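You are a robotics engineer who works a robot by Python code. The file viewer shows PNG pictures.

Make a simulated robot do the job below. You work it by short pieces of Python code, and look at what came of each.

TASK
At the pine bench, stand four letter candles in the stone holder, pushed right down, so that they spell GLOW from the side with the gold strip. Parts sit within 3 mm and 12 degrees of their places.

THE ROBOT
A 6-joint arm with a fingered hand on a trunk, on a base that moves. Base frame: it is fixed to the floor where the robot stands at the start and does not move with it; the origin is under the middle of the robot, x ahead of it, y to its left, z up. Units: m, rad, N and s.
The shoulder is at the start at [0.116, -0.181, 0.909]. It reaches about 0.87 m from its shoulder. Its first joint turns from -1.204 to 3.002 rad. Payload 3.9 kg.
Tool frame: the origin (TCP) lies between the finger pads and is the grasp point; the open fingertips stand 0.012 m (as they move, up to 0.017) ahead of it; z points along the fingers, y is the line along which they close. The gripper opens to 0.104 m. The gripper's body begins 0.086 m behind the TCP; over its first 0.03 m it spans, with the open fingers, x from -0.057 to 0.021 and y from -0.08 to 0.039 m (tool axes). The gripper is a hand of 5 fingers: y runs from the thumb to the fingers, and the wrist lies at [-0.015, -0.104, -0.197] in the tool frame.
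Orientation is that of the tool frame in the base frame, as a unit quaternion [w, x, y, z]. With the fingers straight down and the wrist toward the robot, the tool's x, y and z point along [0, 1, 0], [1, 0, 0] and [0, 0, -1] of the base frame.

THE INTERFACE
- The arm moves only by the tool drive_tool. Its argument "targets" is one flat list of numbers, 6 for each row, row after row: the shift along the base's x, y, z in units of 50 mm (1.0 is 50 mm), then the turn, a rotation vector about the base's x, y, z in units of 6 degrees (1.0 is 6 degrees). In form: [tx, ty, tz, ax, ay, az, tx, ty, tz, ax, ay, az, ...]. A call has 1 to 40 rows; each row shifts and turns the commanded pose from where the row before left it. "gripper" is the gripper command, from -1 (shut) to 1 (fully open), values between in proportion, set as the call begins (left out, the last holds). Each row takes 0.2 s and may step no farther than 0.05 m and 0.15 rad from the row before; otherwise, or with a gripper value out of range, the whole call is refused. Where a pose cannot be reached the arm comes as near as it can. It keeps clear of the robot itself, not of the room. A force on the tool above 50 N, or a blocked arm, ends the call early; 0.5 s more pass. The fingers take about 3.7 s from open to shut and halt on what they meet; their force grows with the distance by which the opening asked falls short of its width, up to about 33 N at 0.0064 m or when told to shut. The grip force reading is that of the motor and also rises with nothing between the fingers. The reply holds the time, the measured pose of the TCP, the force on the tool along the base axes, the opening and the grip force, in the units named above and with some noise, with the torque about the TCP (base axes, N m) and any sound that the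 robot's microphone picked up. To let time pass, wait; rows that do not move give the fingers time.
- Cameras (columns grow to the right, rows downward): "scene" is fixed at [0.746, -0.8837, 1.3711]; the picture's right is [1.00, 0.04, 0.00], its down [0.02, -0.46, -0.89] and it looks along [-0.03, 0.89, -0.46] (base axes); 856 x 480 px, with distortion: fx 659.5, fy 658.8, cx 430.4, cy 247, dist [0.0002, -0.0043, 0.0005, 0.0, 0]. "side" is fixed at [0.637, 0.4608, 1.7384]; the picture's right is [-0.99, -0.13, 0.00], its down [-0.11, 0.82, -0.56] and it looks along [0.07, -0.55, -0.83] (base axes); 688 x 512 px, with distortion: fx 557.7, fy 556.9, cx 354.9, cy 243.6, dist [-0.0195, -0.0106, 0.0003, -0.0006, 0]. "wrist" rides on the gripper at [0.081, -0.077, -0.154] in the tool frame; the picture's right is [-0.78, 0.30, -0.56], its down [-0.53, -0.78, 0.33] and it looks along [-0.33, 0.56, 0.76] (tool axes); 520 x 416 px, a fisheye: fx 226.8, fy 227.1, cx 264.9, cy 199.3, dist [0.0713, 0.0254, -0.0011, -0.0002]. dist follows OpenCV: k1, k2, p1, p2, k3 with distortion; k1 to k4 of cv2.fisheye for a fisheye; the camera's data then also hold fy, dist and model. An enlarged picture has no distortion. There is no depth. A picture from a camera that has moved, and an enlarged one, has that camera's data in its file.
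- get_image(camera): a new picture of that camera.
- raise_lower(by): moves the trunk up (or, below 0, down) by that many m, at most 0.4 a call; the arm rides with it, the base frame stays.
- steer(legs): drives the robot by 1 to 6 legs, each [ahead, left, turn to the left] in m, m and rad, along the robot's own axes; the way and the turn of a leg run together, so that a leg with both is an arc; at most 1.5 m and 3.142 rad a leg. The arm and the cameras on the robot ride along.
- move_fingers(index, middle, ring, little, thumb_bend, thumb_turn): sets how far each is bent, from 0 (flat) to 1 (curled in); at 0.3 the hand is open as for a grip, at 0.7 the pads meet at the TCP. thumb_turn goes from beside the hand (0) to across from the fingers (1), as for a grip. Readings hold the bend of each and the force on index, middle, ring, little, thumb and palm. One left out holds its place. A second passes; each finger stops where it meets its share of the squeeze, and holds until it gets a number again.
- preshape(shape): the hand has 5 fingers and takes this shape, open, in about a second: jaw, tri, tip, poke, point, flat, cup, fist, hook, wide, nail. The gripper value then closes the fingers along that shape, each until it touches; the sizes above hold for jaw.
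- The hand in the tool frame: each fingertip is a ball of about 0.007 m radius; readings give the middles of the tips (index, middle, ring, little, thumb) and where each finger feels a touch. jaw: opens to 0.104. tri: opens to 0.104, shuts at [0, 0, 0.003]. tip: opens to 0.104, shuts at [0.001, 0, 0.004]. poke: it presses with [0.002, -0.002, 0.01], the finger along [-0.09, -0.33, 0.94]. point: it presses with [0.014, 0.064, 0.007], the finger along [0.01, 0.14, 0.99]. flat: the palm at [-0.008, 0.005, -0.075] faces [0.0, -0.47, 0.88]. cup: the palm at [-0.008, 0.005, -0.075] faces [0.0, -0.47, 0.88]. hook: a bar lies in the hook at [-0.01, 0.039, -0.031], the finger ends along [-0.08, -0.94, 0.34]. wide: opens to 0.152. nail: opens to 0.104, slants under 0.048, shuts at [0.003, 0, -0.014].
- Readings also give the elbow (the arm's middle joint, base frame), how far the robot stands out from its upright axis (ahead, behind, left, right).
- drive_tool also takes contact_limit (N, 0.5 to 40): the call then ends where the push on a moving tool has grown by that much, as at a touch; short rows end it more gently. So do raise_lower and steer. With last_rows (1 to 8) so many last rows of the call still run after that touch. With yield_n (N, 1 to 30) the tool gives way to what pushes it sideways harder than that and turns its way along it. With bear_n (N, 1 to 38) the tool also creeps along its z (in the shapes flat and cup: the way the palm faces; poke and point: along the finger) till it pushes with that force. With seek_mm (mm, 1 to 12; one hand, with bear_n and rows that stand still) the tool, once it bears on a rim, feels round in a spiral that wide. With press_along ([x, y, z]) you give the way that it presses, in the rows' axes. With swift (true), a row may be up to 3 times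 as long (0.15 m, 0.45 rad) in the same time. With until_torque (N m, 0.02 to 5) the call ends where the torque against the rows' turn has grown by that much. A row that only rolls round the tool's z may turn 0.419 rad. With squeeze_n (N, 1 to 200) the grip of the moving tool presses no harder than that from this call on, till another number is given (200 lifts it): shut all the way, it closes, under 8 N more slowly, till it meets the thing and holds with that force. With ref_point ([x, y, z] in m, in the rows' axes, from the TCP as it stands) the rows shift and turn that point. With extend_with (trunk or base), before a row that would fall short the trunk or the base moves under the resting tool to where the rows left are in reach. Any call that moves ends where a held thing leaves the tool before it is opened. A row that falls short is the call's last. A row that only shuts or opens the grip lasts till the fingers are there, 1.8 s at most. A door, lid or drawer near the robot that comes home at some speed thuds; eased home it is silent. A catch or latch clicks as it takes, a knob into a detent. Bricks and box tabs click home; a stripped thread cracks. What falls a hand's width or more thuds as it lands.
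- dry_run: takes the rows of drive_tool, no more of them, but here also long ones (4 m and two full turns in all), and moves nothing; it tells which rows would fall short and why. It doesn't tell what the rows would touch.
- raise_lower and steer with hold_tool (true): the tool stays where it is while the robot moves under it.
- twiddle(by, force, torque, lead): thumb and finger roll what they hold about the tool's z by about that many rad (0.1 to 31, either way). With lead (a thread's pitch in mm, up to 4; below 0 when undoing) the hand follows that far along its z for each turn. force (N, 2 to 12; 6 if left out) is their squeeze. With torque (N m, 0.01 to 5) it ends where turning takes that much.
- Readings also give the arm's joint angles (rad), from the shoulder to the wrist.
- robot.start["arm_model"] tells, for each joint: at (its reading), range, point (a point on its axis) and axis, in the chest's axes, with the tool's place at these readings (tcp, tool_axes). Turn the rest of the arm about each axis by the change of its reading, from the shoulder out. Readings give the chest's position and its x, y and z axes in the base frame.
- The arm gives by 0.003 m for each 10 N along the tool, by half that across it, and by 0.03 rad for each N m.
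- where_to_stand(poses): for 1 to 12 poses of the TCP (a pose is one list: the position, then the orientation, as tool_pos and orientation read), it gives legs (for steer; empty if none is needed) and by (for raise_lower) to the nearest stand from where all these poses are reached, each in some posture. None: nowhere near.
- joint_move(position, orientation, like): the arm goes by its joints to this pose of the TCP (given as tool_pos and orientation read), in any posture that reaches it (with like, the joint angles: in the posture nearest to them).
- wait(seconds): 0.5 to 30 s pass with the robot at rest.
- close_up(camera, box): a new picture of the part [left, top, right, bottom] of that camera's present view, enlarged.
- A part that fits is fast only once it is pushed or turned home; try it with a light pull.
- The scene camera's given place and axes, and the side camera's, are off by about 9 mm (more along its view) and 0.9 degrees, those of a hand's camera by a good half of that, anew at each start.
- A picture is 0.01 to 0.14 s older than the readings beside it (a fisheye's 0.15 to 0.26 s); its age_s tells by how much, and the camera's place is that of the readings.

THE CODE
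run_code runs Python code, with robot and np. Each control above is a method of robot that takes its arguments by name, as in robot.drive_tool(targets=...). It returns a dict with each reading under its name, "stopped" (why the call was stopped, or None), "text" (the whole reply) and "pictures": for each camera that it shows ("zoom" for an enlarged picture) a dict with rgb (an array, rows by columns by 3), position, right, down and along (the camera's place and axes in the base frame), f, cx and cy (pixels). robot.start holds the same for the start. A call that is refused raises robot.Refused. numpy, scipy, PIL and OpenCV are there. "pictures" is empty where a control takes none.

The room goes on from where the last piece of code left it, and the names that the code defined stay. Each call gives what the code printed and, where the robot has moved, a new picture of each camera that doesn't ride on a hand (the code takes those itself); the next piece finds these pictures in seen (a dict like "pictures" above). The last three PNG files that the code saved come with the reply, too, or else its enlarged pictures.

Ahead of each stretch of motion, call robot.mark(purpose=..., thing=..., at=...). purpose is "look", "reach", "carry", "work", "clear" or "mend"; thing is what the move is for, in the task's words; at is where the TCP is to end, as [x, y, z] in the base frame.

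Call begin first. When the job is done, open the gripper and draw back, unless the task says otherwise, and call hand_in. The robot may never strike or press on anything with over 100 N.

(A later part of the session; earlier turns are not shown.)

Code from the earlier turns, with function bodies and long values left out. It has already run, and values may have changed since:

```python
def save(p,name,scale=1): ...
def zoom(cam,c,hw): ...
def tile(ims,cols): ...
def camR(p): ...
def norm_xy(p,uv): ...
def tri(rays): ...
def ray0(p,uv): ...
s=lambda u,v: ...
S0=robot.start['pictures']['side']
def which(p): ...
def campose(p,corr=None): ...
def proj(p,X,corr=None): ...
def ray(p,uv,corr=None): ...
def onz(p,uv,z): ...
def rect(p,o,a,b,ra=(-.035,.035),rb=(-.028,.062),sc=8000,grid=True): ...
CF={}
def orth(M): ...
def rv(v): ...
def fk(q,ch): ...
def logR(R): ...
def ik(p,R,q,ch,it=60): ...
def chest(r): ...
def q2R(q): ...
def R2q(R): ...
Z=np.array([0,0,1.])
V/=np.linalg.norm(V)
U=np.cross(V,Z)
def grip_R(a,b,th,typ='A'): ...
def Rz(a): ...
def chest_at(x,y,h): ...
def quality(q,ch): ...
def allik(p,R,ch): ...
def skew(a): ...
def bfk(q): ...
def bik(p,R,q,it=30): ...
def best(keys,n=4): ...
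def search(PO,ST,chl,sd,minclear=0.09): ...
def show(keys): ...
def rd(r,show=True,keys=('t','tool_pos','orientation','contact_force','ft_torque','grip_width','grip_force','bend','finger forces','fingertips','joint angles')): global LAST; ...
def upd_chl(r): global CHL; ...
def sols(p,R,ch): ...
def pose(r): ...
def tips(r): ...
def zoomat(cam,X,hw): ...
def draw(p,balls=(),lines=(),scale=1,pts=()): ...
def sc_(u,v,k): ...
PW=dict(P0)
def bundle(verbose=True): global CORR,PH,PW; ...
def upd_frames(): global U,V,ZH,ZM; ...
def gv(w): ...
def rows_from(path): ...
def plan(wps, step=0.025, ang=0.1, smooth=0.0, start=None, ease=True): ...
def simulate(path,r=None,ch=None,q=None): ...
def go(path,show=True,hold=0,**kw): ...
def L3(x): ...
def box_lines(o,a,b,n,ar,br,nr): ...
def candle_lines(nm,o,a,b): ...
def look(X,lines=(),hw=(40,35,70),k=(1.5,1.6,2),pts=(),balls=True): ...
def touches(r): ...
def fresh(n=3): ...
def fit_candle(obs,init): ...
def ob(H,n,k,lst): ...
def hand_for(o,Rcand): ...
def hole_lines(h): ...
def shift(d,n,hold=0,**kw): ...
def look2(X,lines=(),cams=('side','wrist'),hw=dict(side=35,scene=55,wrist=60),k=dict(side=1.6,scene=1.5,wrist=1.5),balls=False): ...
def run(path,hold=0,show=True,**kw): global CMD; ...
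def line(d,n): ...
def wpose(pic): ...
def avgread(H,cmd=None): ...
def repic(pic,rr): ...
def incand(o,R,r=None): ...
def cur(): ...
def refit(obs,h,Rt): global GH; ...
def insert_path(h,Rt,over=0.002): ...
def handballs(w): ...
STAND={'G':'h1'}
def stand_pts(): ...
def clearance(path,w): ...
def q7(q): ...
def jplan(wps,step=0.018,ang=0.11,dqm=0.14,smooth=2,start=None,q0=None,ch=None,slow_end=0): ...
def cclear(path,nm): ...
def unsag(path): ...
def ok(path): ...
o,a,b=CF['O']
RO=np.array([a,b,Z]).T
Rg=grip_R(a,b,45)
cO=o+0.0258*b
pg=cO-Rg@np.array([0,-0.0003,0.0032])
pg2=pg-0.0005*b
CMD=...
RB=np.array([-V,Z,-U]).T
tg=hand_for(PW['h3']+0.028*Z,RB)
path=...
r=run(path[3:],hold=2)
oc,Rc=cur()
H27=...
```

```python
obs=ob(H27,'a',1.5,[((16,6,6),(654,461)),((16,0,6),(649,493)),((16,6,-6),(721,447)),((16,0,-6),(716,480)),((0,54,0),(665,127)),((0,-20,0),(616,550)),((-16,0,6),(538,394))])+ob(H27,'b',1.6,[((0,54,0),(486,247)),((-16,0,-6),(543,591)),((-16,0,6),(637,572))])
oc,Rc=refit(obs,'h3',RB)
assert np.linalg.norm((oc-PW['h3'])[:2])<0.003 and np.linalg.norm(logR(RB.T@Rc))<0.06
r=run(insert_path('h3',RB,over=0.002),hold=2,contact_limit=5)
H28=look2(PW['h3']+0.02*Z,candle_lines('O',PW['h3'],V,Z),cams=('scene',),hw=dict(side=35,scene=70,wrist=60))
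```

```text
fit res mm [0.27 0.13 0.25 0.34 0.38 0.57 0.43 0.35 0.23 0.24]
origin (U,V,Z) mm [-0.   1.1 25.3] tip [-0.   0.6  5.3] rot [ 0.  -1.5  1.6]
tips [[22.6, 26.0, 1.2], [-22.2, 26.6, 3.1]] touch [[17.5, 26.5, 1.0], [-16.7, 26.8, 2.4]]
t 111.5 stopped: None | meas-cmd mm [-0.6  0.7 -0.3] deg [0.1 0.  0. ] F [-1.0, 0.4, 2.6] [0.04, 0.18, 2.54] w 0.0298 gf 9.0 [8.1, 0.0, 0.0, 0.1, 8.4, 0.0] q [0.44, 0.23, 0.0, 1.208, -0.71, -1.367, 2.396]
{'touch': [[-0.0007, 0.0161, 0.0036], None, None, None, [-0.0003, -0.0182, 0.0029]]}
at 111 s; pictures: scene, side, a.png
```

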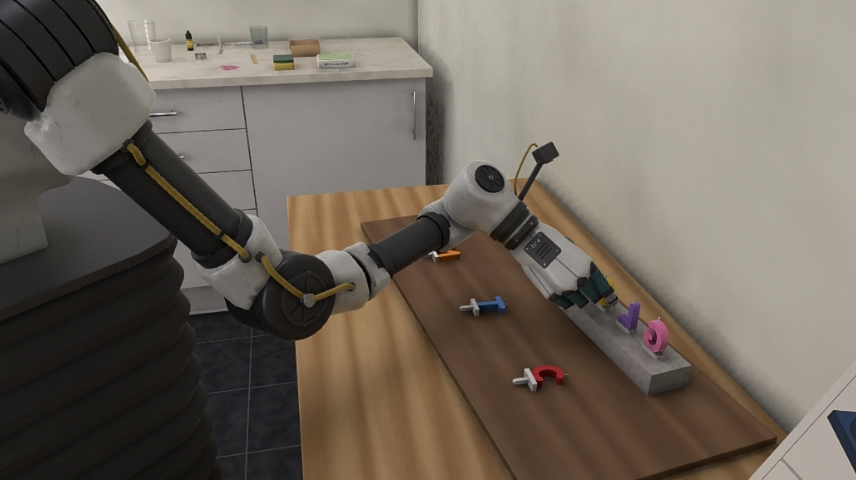

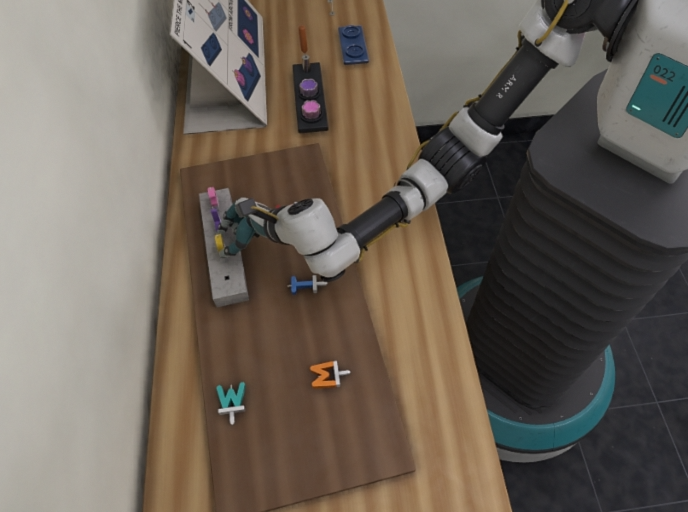

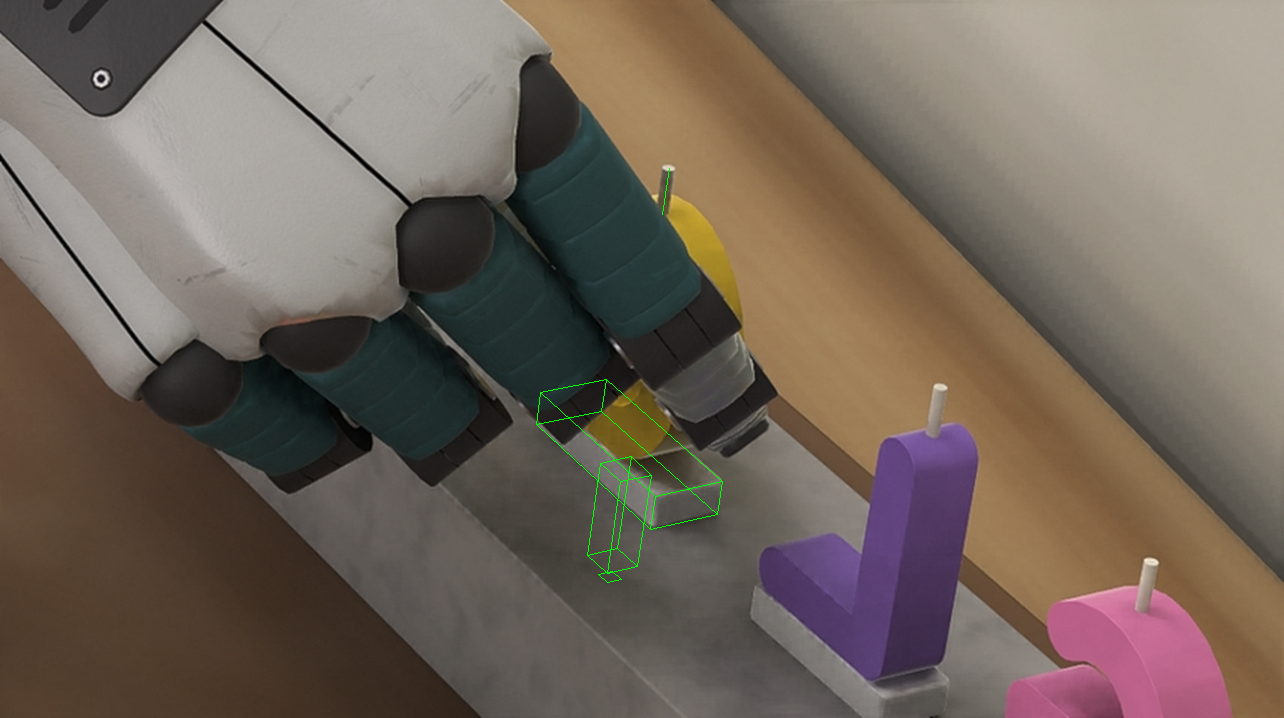

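```python
STAND['O']='h3'
o,a,b=CF['W'];RW=np.array([a,b,Z]).T;Rg=grip_R(a,b,32,'B');cW=o+0.0165*b;cW[2]=ZM+0.0085;pg=cW-Rg@np.array([0,-0.0007,0.0033])
st=[CMD[0]+0.002*Z,CMD[1]]
path=unsag(jplan([(st[0]+0.04*Z-0.04*U,st[1]),(pg+0.06*Z-0.01*V,Rg),(pg+0.018*Z,Rg)],step=0.018,dqm=0.12,start=st))
o_=simulate(path);clearance(path[:4],0.046);clearance(path[4:]+[(pg,Rg)],0.046);assert ok(path+[(pg,Rg)]) and min(x[2] for x in o_)>0.04
robot.mark(purpose='clear',thing='letter candle O',at=L3(st[0]))
r=run(line([0,0,0.002],3),gripper=gv(0.047))
robot.mark(purpose='reach',thing='letter candle W',at=L3(pg))
r=run(path,hold=2);incand(o,RW)
H29=look2(cW+0.01*Z+0.012*b,candle_lines('W',*CF['W']),cams=('scene','side','wrist'),balls=True,hw=dict(side=45,scene=60,wrist=65))
```

```text
rows 24 max err 0.0000 minsv 0.063 margin 0.49 min z of joints [0.977 0.965 1.021 0.984] max nb [0.521 0.599 0.801 0.833] end q [ 0.84  0.09  0.    0.69  0.06 -0.69  0.81] max dq 0.10
clear mm: {'candles': (np.float64(3.8), (0, 17)), 'holder': (np.float64(19.3), (0, 16)), 'mat': (np.float64(49.3), (0, 6)), 'wall': (np.float64(121.1), (0, 16))}
clear mm: {'candles': (np.float64(6.6), (3, 16)), 'holder': (np.float64(35.9), (8, 16)), 'mat': (np.float64(12.8), (21, 18)), 'wall': (np.float64(93.3), (17, 18))}
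every row is in reach
t 113.2 stopped: None | meas-cmd mm [ 0.4 -1.4 -1.9] deg [0.1 0.1 0.3] F [-0.3, -0.1, -0.1] None w 0.0481 gf 0.1 [0.1, 0.1, 0.0, 0.1, 0.0, 0.0] q [0.438, 0.232, 0.0, 1.213, -0.705, -1.37, 2.393]
t 118.5 stopped: None | meas-cmd mm [ 0.9  0.9 -2. ] deg [ 0.1  0.1 -0.1] F [-0.2, -0.3, 0.0] [-0.02, 0.64, -0.1] w 0.0481 gf 0.1 [0.0, 0.1, 0.0, 0.0, 0.1, 0.0] q [0.815, 0.091, 0.0, 0.745, 0.049, -0.714, 0.824]
tips [[-32.6, 14.9, 18.5], [30.4, 16.8, 19.1]] touch None
at 119 s; pictures: scene, side, a.png, b.png, c.png
```

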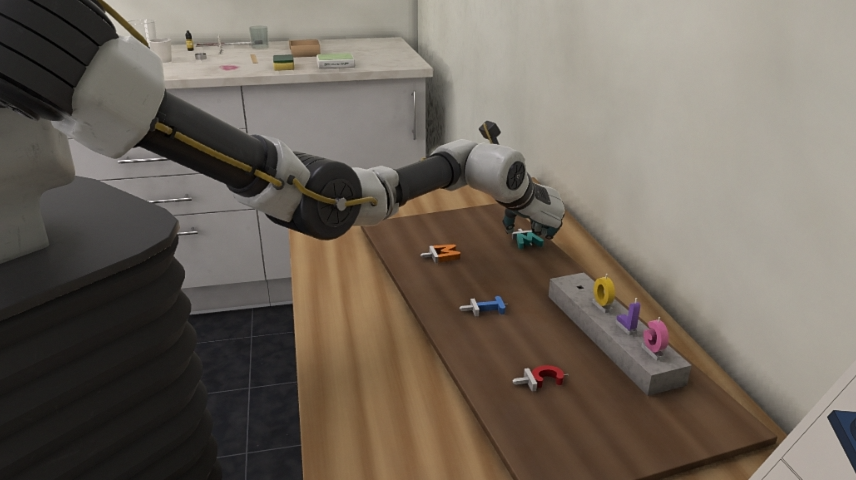

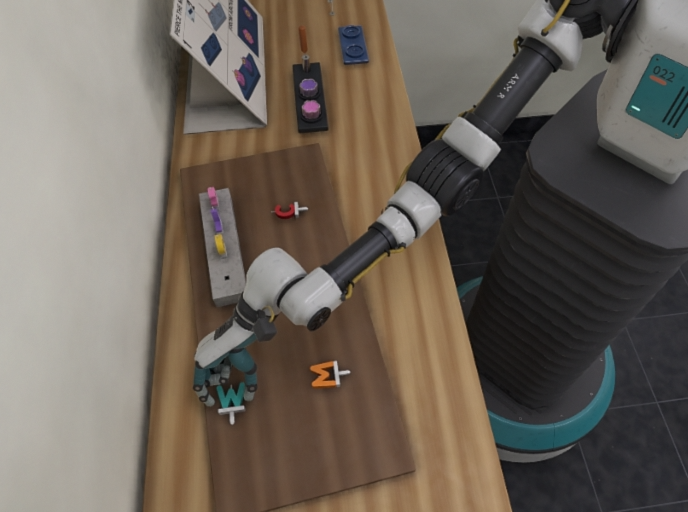

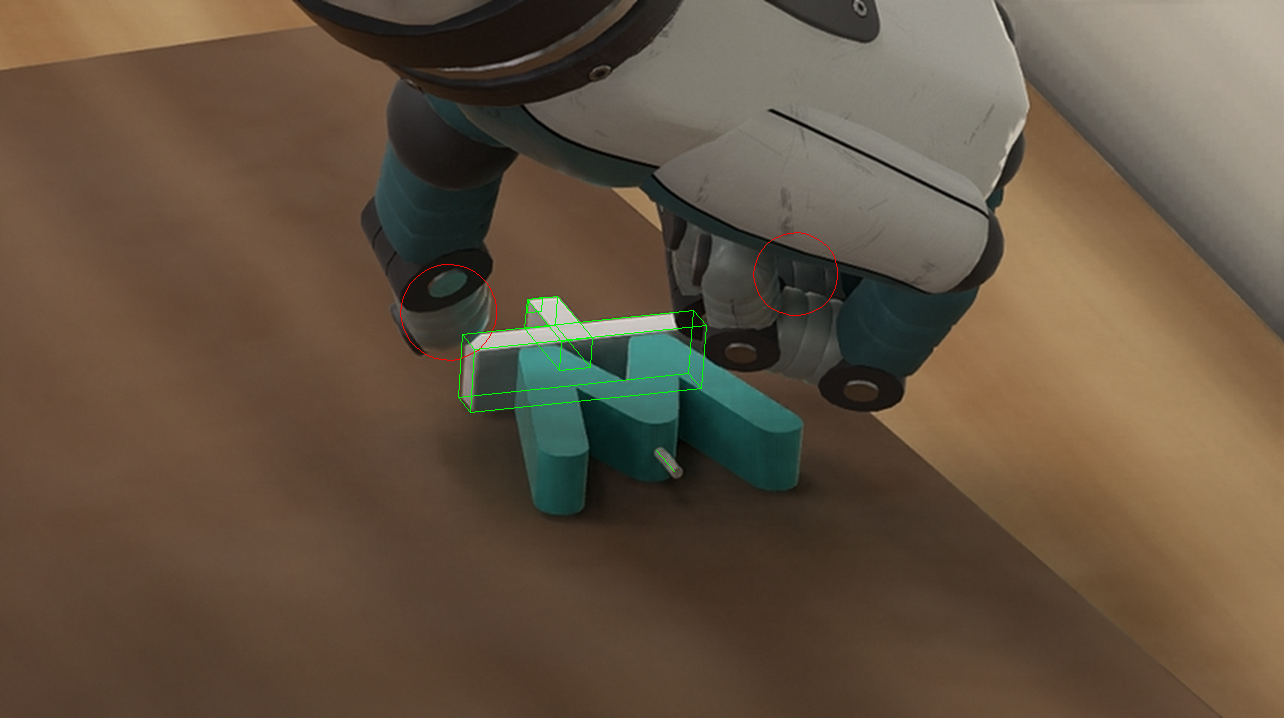

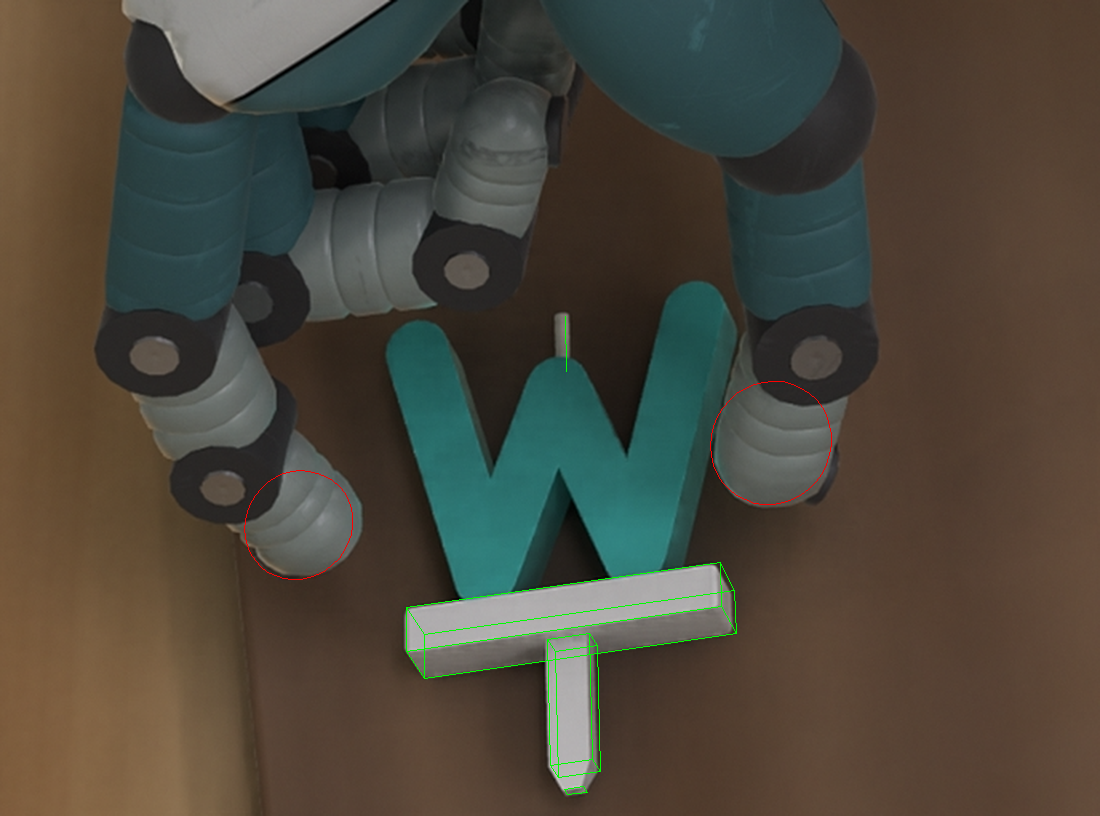

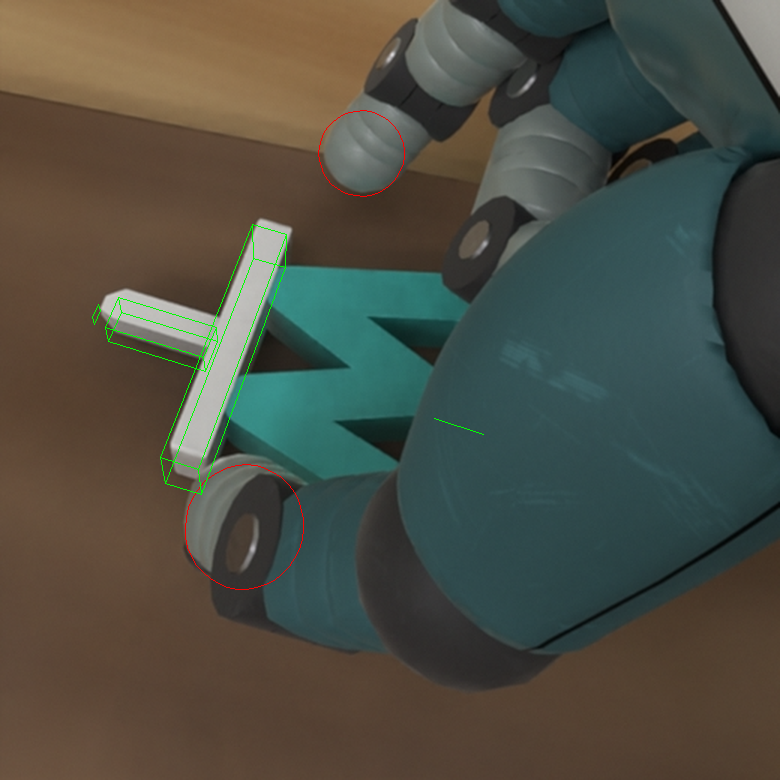

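```python
pg2=pg+0.0003*b+0.0005*a
path=[CMD]+[(pg2+z*Z,Rg) for z in (0.013,0.009,0.006,0.004,0.003,0.002)]
r=run(path,contact_limit=3.5);incand(o,RW)
if r['stopped']: CMD=[np.array([pg2[0],pg2[1],max(pg2[2]+0.002,CMD[0][2])]),Rg]
if r.get('touch') and all(t is None for t in r['touch'][1:4]):
    r=run([CMD,CMD],gripper=-1,squeeze_n=9);incand(o,RW)
H30=look2(cW+0.008*b,candle_lines('W',*CF['W']),cams=('side','wrist'),balls=True,hw=dict(side=45,scene=60,wrist=60))
```

```text
t 120.2 stopped: None | meas-cmd mm [ 0.7  1.1 -2.1] deg [ 0.1  0.2 -0.3] F [-0.2, -0.2, -0.2] None w 0.0481 gf 0.0 [0.0, 0.1, 0.1, 0.0, 0.1, 0.0] q [0.834, 0.087, 0.0, 0.66, 0.049, -0.646, 0.82]
tips [[-32.0, 15.0, 2.4], [31.0, 16.8, 3.1]] touch None
at 120 s; pictures: scene, side, b.png, c.png
```

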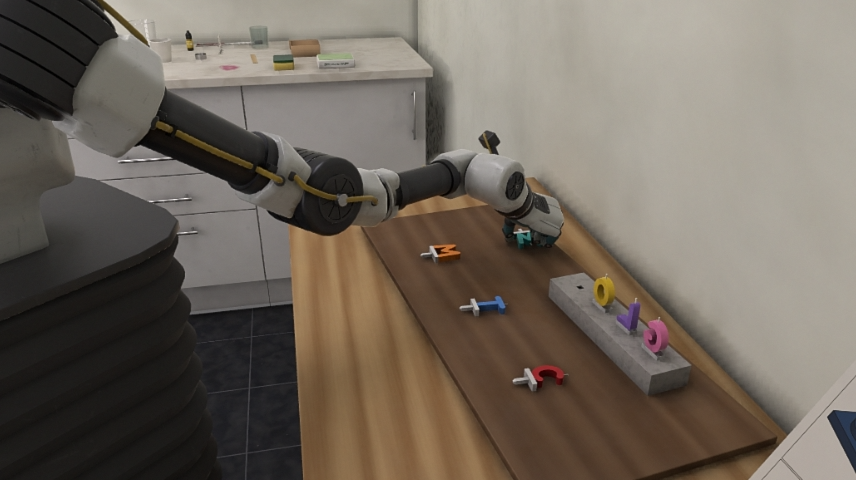

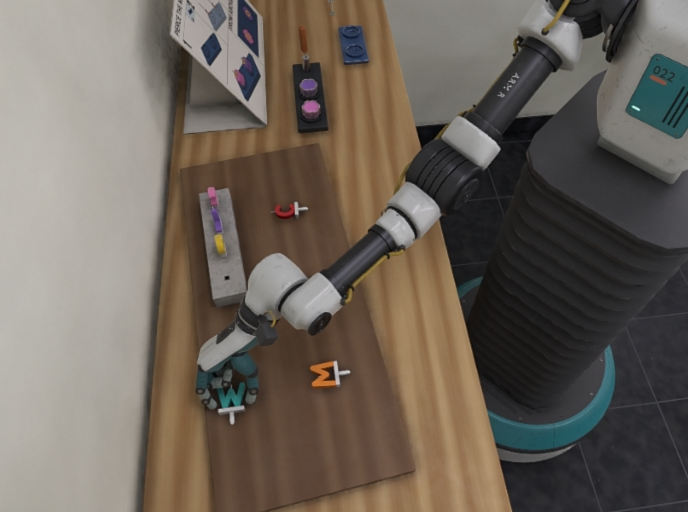

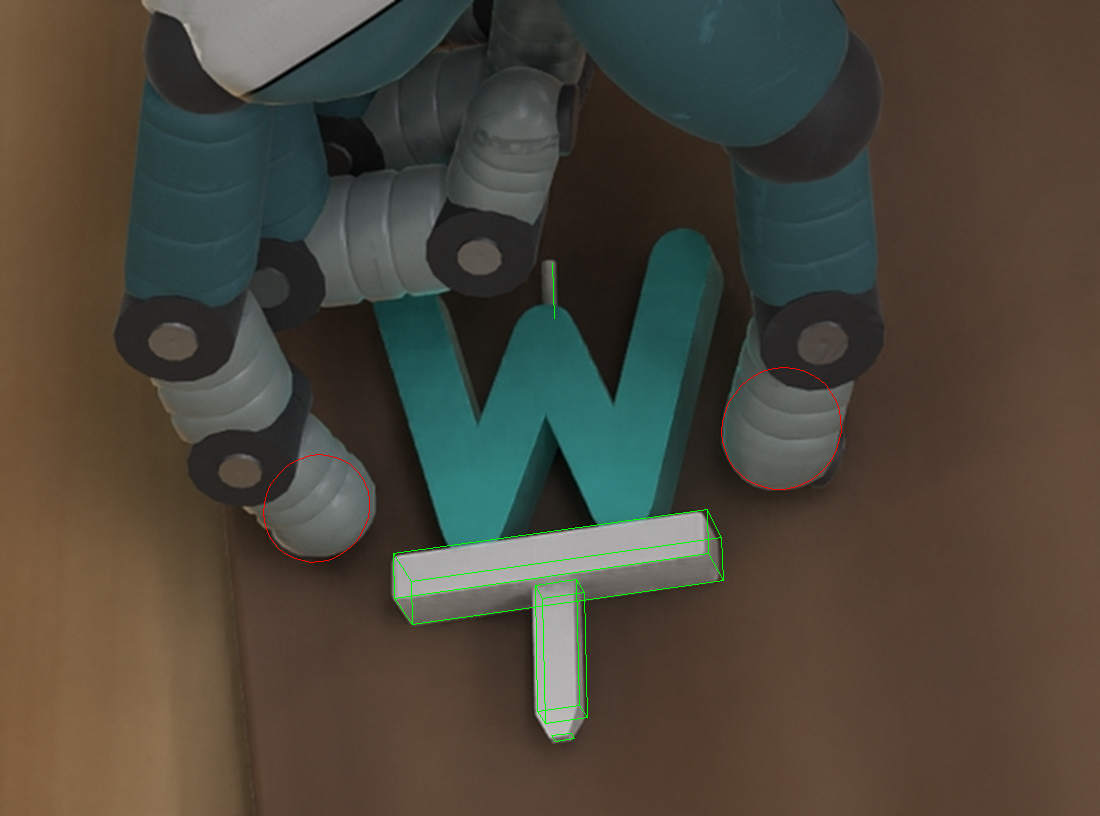

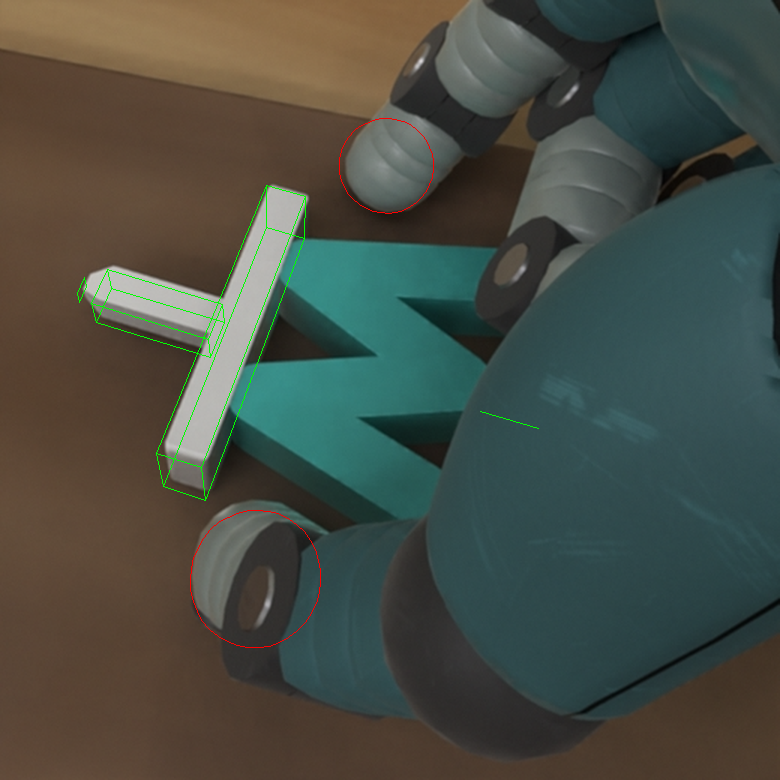

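```python
r=run(line([0,0,-0.0012],1),hold=6,gripper=-1,squeeze_n=9);incand(o,RW)
H31=look2(cW+0.008*b,candle_lines('W',*CF['W']),cams=('side','wrist'),balls=True,hw=dict(side=45,scene=60,wrist=60))
```

```text
t 122.1 stopped: None | meas-cmd mm [ 0.9  1.  -1.3] deg [ 0.2  0.2 -0.1] F [-0.2, -0.6, 3.3] [0.21, -0.34, 2.51] w 0.0273 gf 9.3 [9.2, 0.0, 0.0, 0.0, 10.0, 0.0] q [0.838, 0.087, 0.0, 0.649, 0.051, -0.642, 0.82]
{'touch': [[-0.0013, 0.0149, 0.0046], None, None, None, [-0.0018, -0.0182, 0.0038]]}
tips [[-20.1, 14.8, 2.2], [21.2, 15.5, 2.4]] touch [[-16.2, 16.5, 0.2], [16.9, 17.3, 0.7]]
at 122 s; pictures: scene, side, b.png, c.png
```

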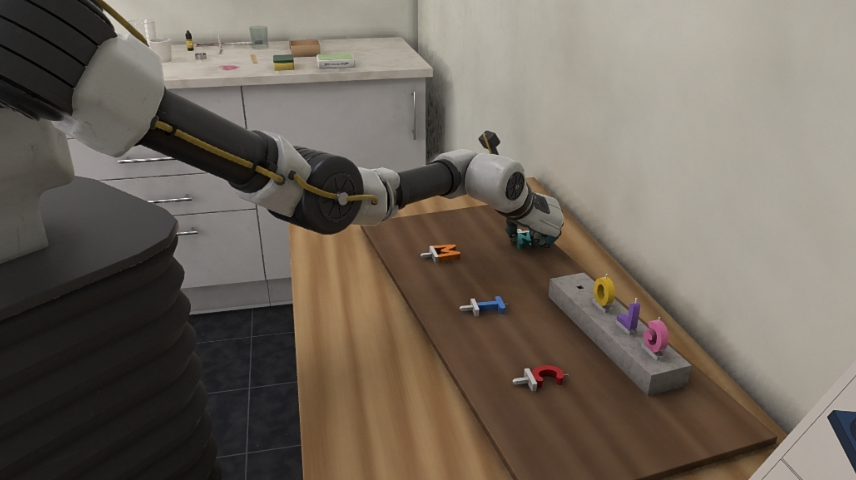

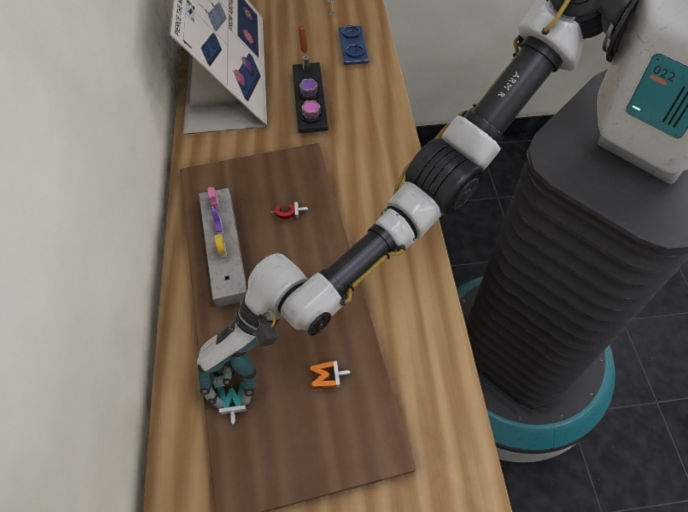

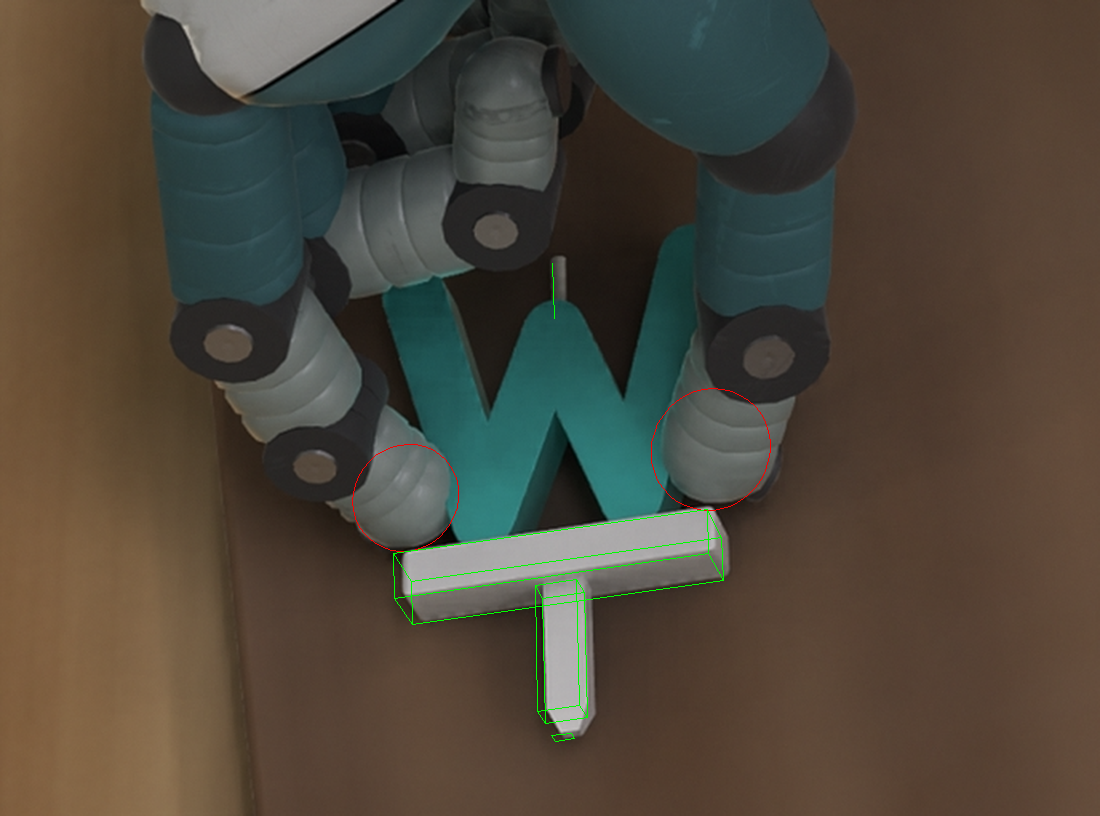

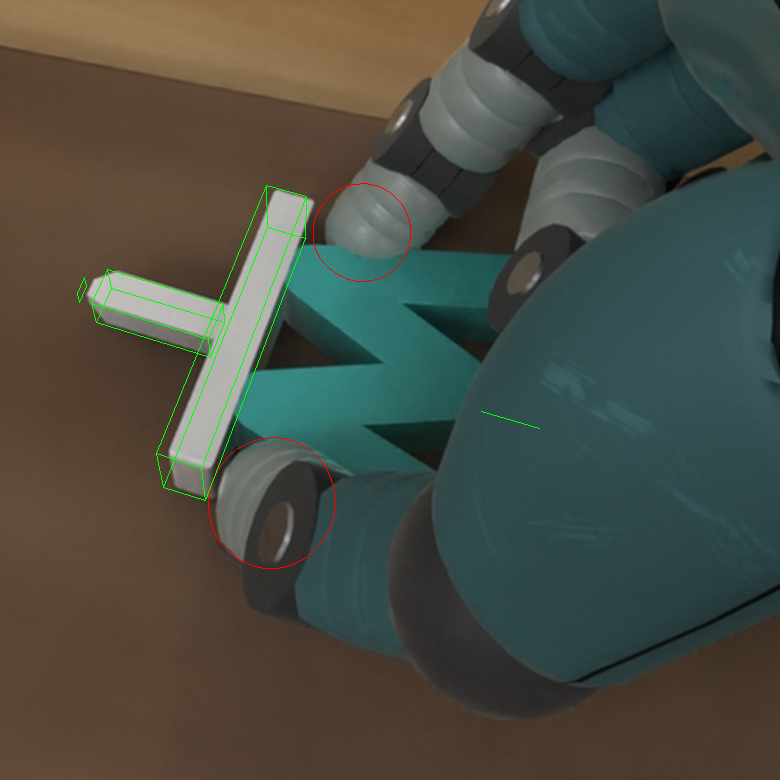

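```python
GH=(Rg.T@(o+0.001*a-CMD[0]),Rg.T@RW)
tg=hand_for(PW['h4']+0.03*Z,RB);fin=hand_for(PW['h4']-0.002*Z,RB)
path=unsag(jplan([(CMD[0]+0.075*Z-0.02*V,Rg),(tg[0]+0.025*Z+0.008*V-0.005*U,tg[1]),tg],step=0.018,dqm=0.12,ang=0.11))
o_=simulate(path+[fin]);clearance(path,0.03);clearance([fin],0.03);clearance([fin],0.041);cclear(path,'W');ok(path+[fin])
print('camera',np.array([p+R@[0.085,-0.084,-0.163] for p,R in path[-6:]+[fin]]).round(3))
print('T,C',onz(S0,(305,284),0.84),onz(S0,(290,211),0.84))
```

```text
rows 29 max err 0.0001 minsv 0.055 margin 0.49 min z of joints [0.998 0.986 0.998 0.967] max nb [0.522 0.605 0.803 0.837] end q [ 0.16  0.58  0.    1.56  0.83 -0.59 -1.49] max dq 0.11
clear mm: {'candles': (np.float64(16.1), (28, 17)), 'holder': (np.float64(38.4), (28, 17)), 'mat': (np.float64(13.6), (0, 18)), 'wall': (np.float64(87.1), (13, 6))}
clear mm: {'candles': (np.float64(10.6), (0, 20)), 'holder': (np.float64(6.4), (0, 17)), 'mat': (np.float64(42.4), (0, 15)), 'wall': (np.float64(131.9), (0, 17))}
clear mm: {'candles': (np.float64(7.5), (0, 17)), 'holder': (np.float64(6.4), (0, 17)), 'mat': (np.float64(42.4), (0, 15)), 'wall': (np.float64(131.1), (0, 17))}
held candle: holder/mat/others mm
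 [[156 155 152 148 145 142 133 119 106  94  84  71  60  54  49  40  34  32  33  28  27  27  27  28  28  29  24  17  10]
 [  0  13  26  39  52  64  68  67  66  65  64  63  63  62  62  62  61  60  59  58  58  58  58  59  60  61  56  49  42]
 [239 236 233 228 223 217 206 191 176 161 148 136 123 109  97  85  76  68  60  55  51  46  40  36  35  33  29  23  21]]
every row is in reach
camera [[ 0.777 -0.129  0.963]
 [ 0.78  -0.141  0.956]
 [ 0.784 -0.151  0.951]
 [ 0.788 -0.158  0.942]
 [ 0.792 -0.162  0.934]
 [ 0.793 -0.163  0.927]
 [ 0.793 -0.163  0.895]]
T,C [ 0.7972 -0.0342  0.84  ] [ 0.8587 -0.1983  0.84  ]
at 122 s; pictures: scene, side
```

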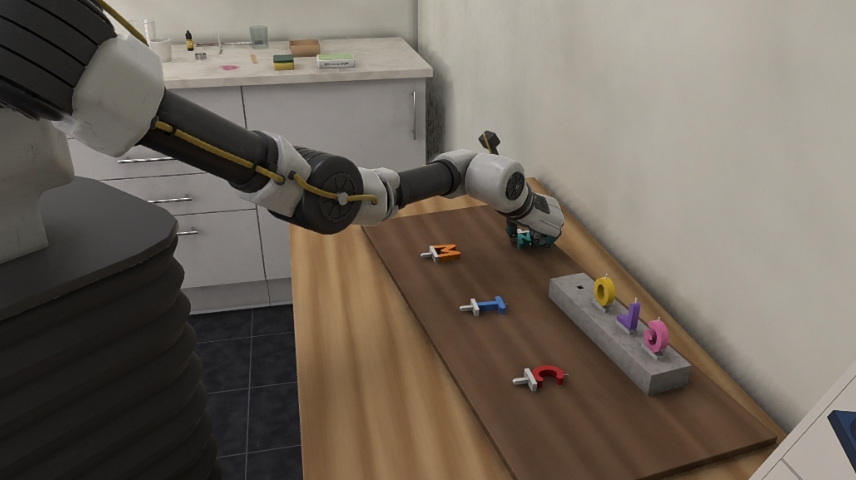

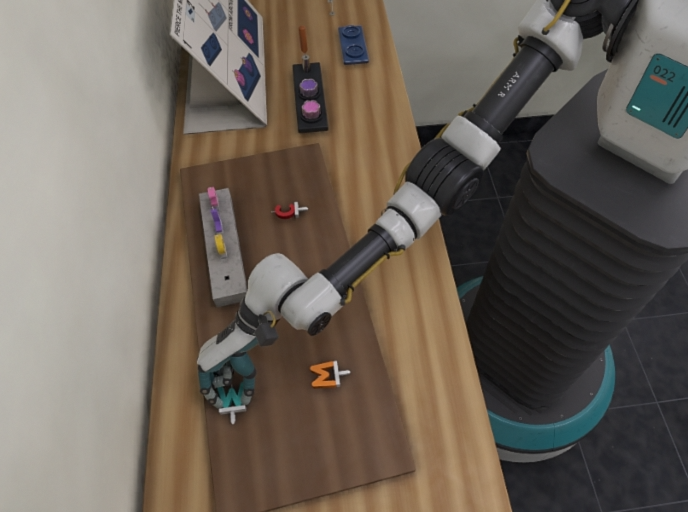

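```python
robot.mark(purpose='carry',thing='letter candle W',at=L3(fin[0]))
r=run(path,hold=2);oc,Rc=cur()
H32=look2(oc+0.012*Z,candle_lines('W',oc,Rc[:,0],Rc[:,1])+hole_lines('h4'),cams=('scene','side','wrist'),hw=dict(side=42,scene=65,wrist=70),k=dict(side=1.6,scene=1.5,wrist=2))
```

```text
t 128.2 stopped: None | meas-cmd mm [-0.   0.6 -2.3] deg [-0.3  0.3 -0.1] F [0.3, 0.3, -0.1] [0.66, -0.05, -0.47] w 0.0277 gf 4.7 [3.7, 0.1, 0.1, 0.0, 3.6, 0.0] q [0.157, 0.613, 0.0, 1.649, 0.771, -0.649, -1.374]
{'touch': [[-0.0008, 0.0155, 0.0045], None, None, None, [-0.001, -0.0189, 0.0022]]}
at 128 s; pictures: scene, side, a.png, b.png, c.png
```

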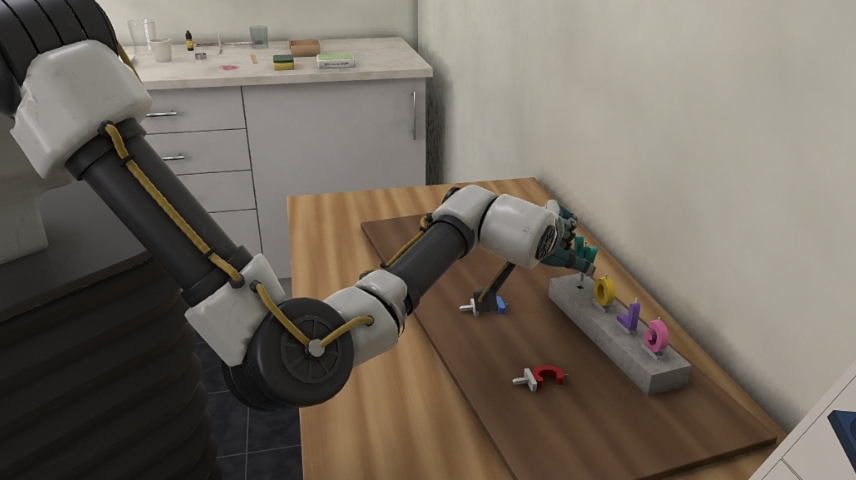

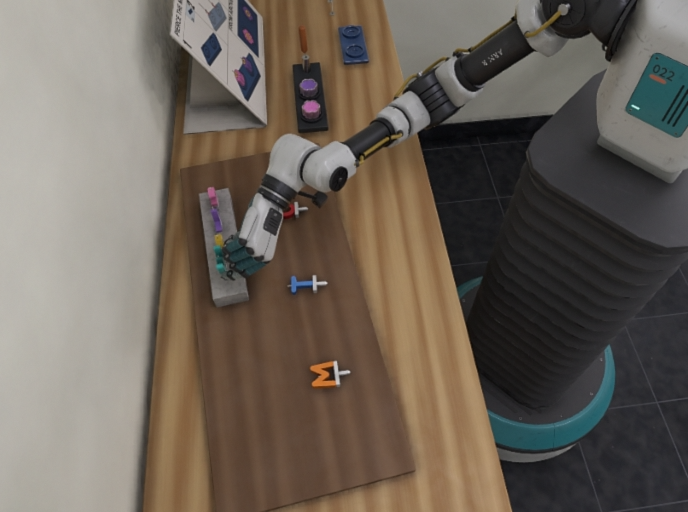

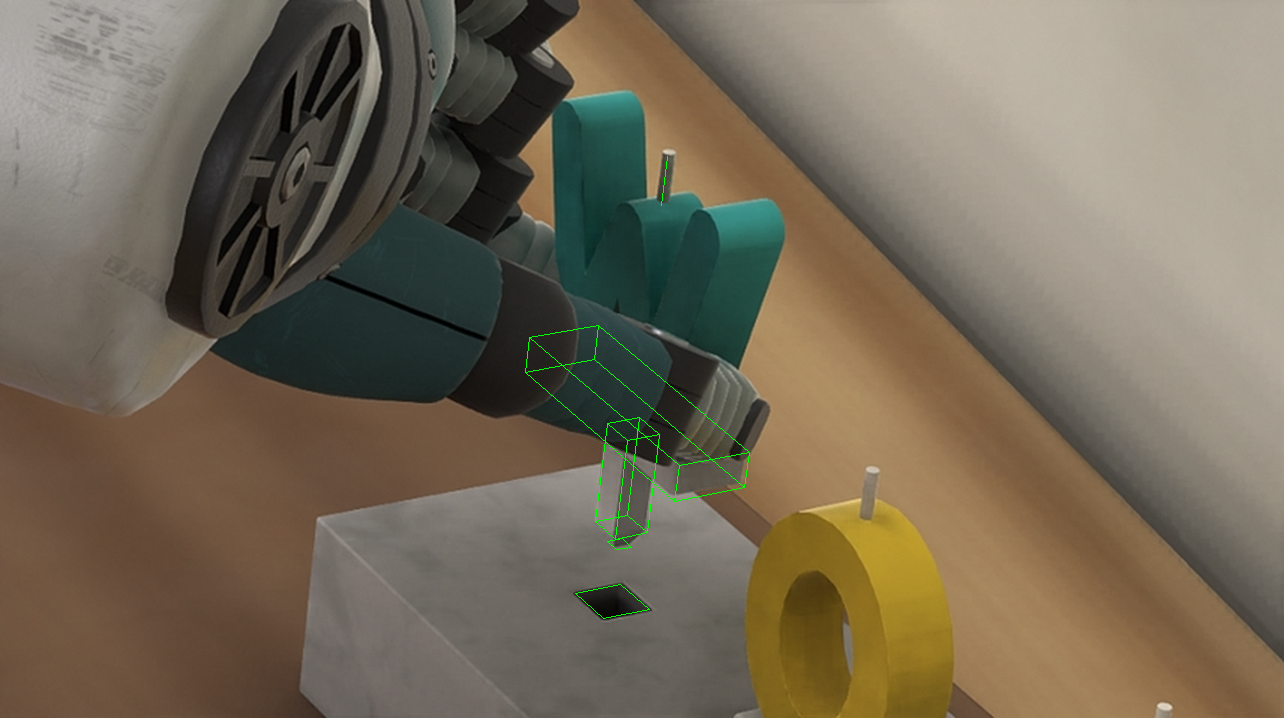

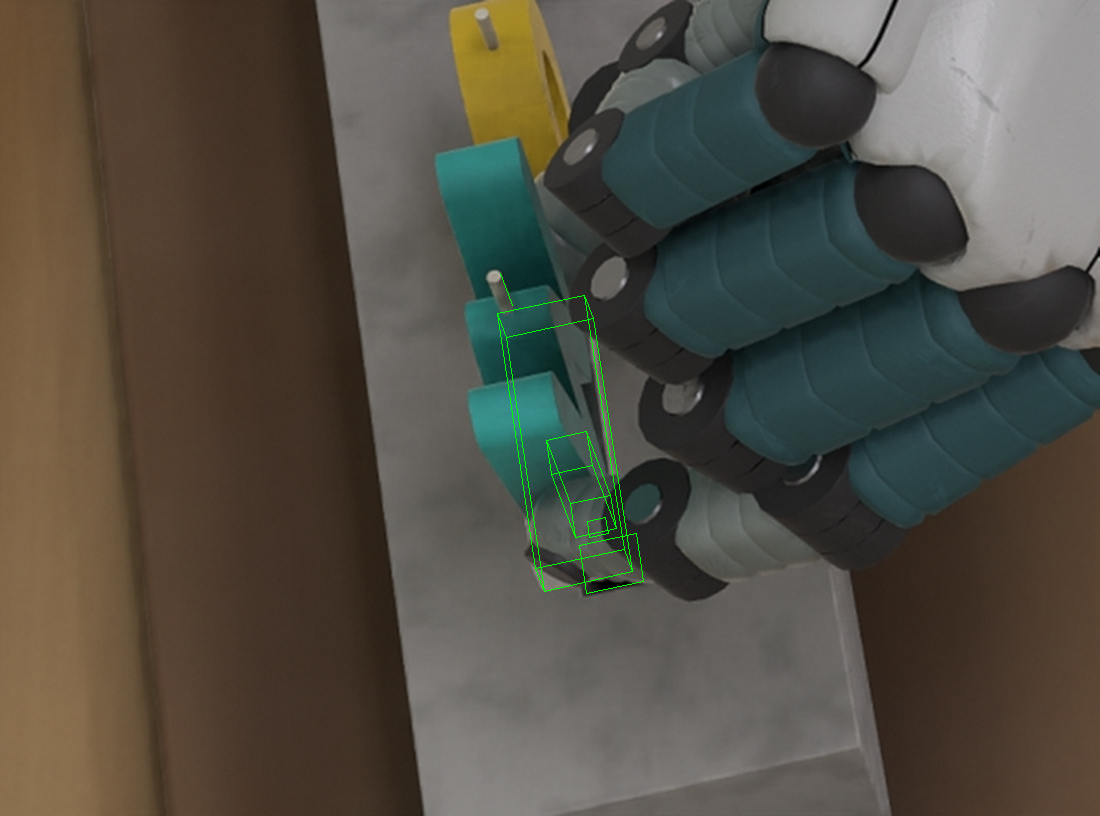

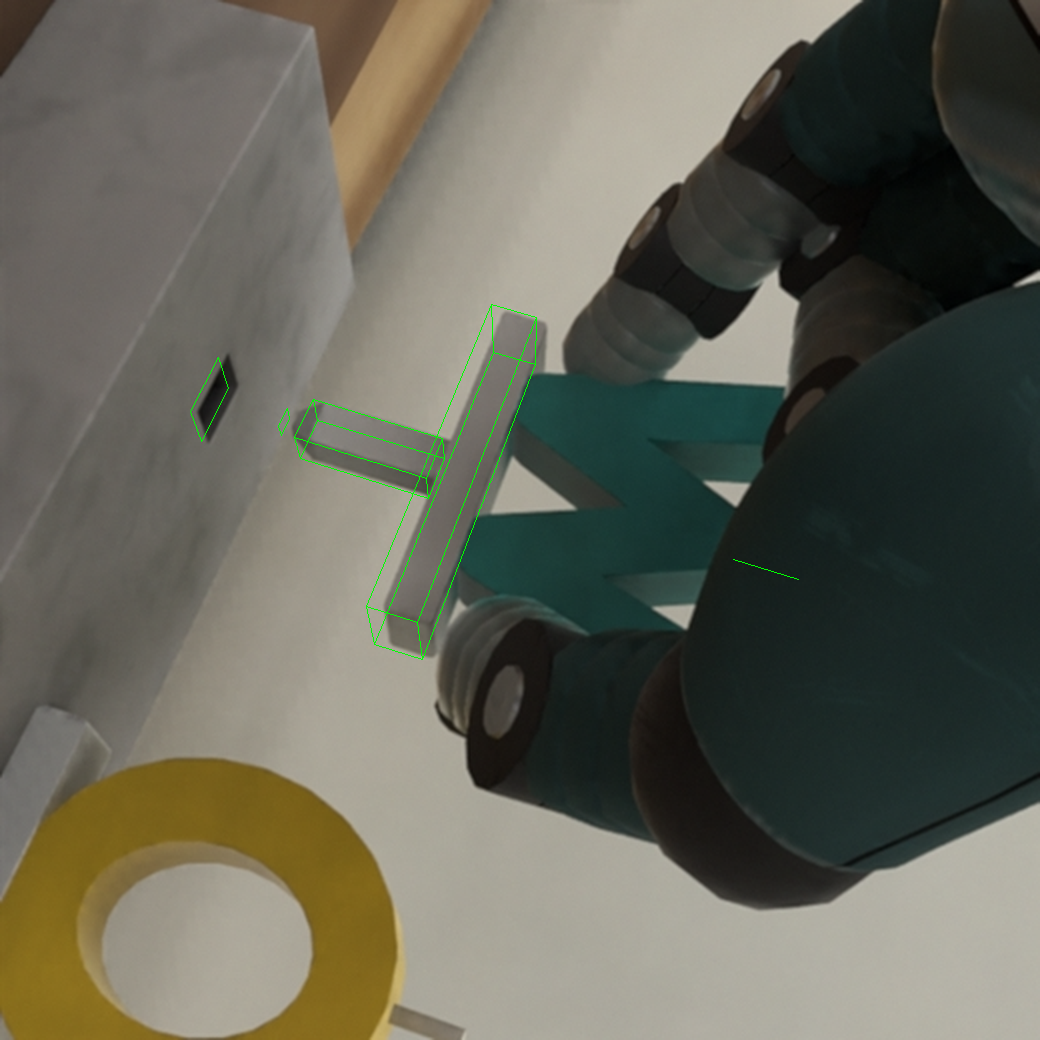

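```python
oc,Rc=cur();GH=(CMD[1].T@(oc+0.0004*U+0.0006*Z-CMD[0]),GH[1])
r=run(insert_path('h4',RB,over=0.003),hold=2,contact_limit=7)
H33=look2(PW['h4']+0.018*Z,candle_lines('W',PW['h4'],V,Z),cams=('scene','wrist'),hw=dict(side=42,scene=65,wrist=70),k=dict(side=1.6,scene=1.5,wrist=2))
```

```text
t 132.4 stopped: None | meas-cmd mm [-1.   0.2 -0.9] deg [-0.3  0.3 -0.1] F [0.8, -0.7, 0.7] [0.46, -0.47, 1.03] w 0.028 gf 4.0 [2.9, 0.0, 0.0, 0.1, 3.6, 0.0] q [0.155, 0.571, 0.0, 1.574, 0.803, -0.597, -1.466]
{'touch': [[-0.0011, 0.0143, 0.0044], None, None, None, [-0.0008, -0.0175, 0.002]]}
at 132 s; pictures: scene, side, a.png, c.png
```

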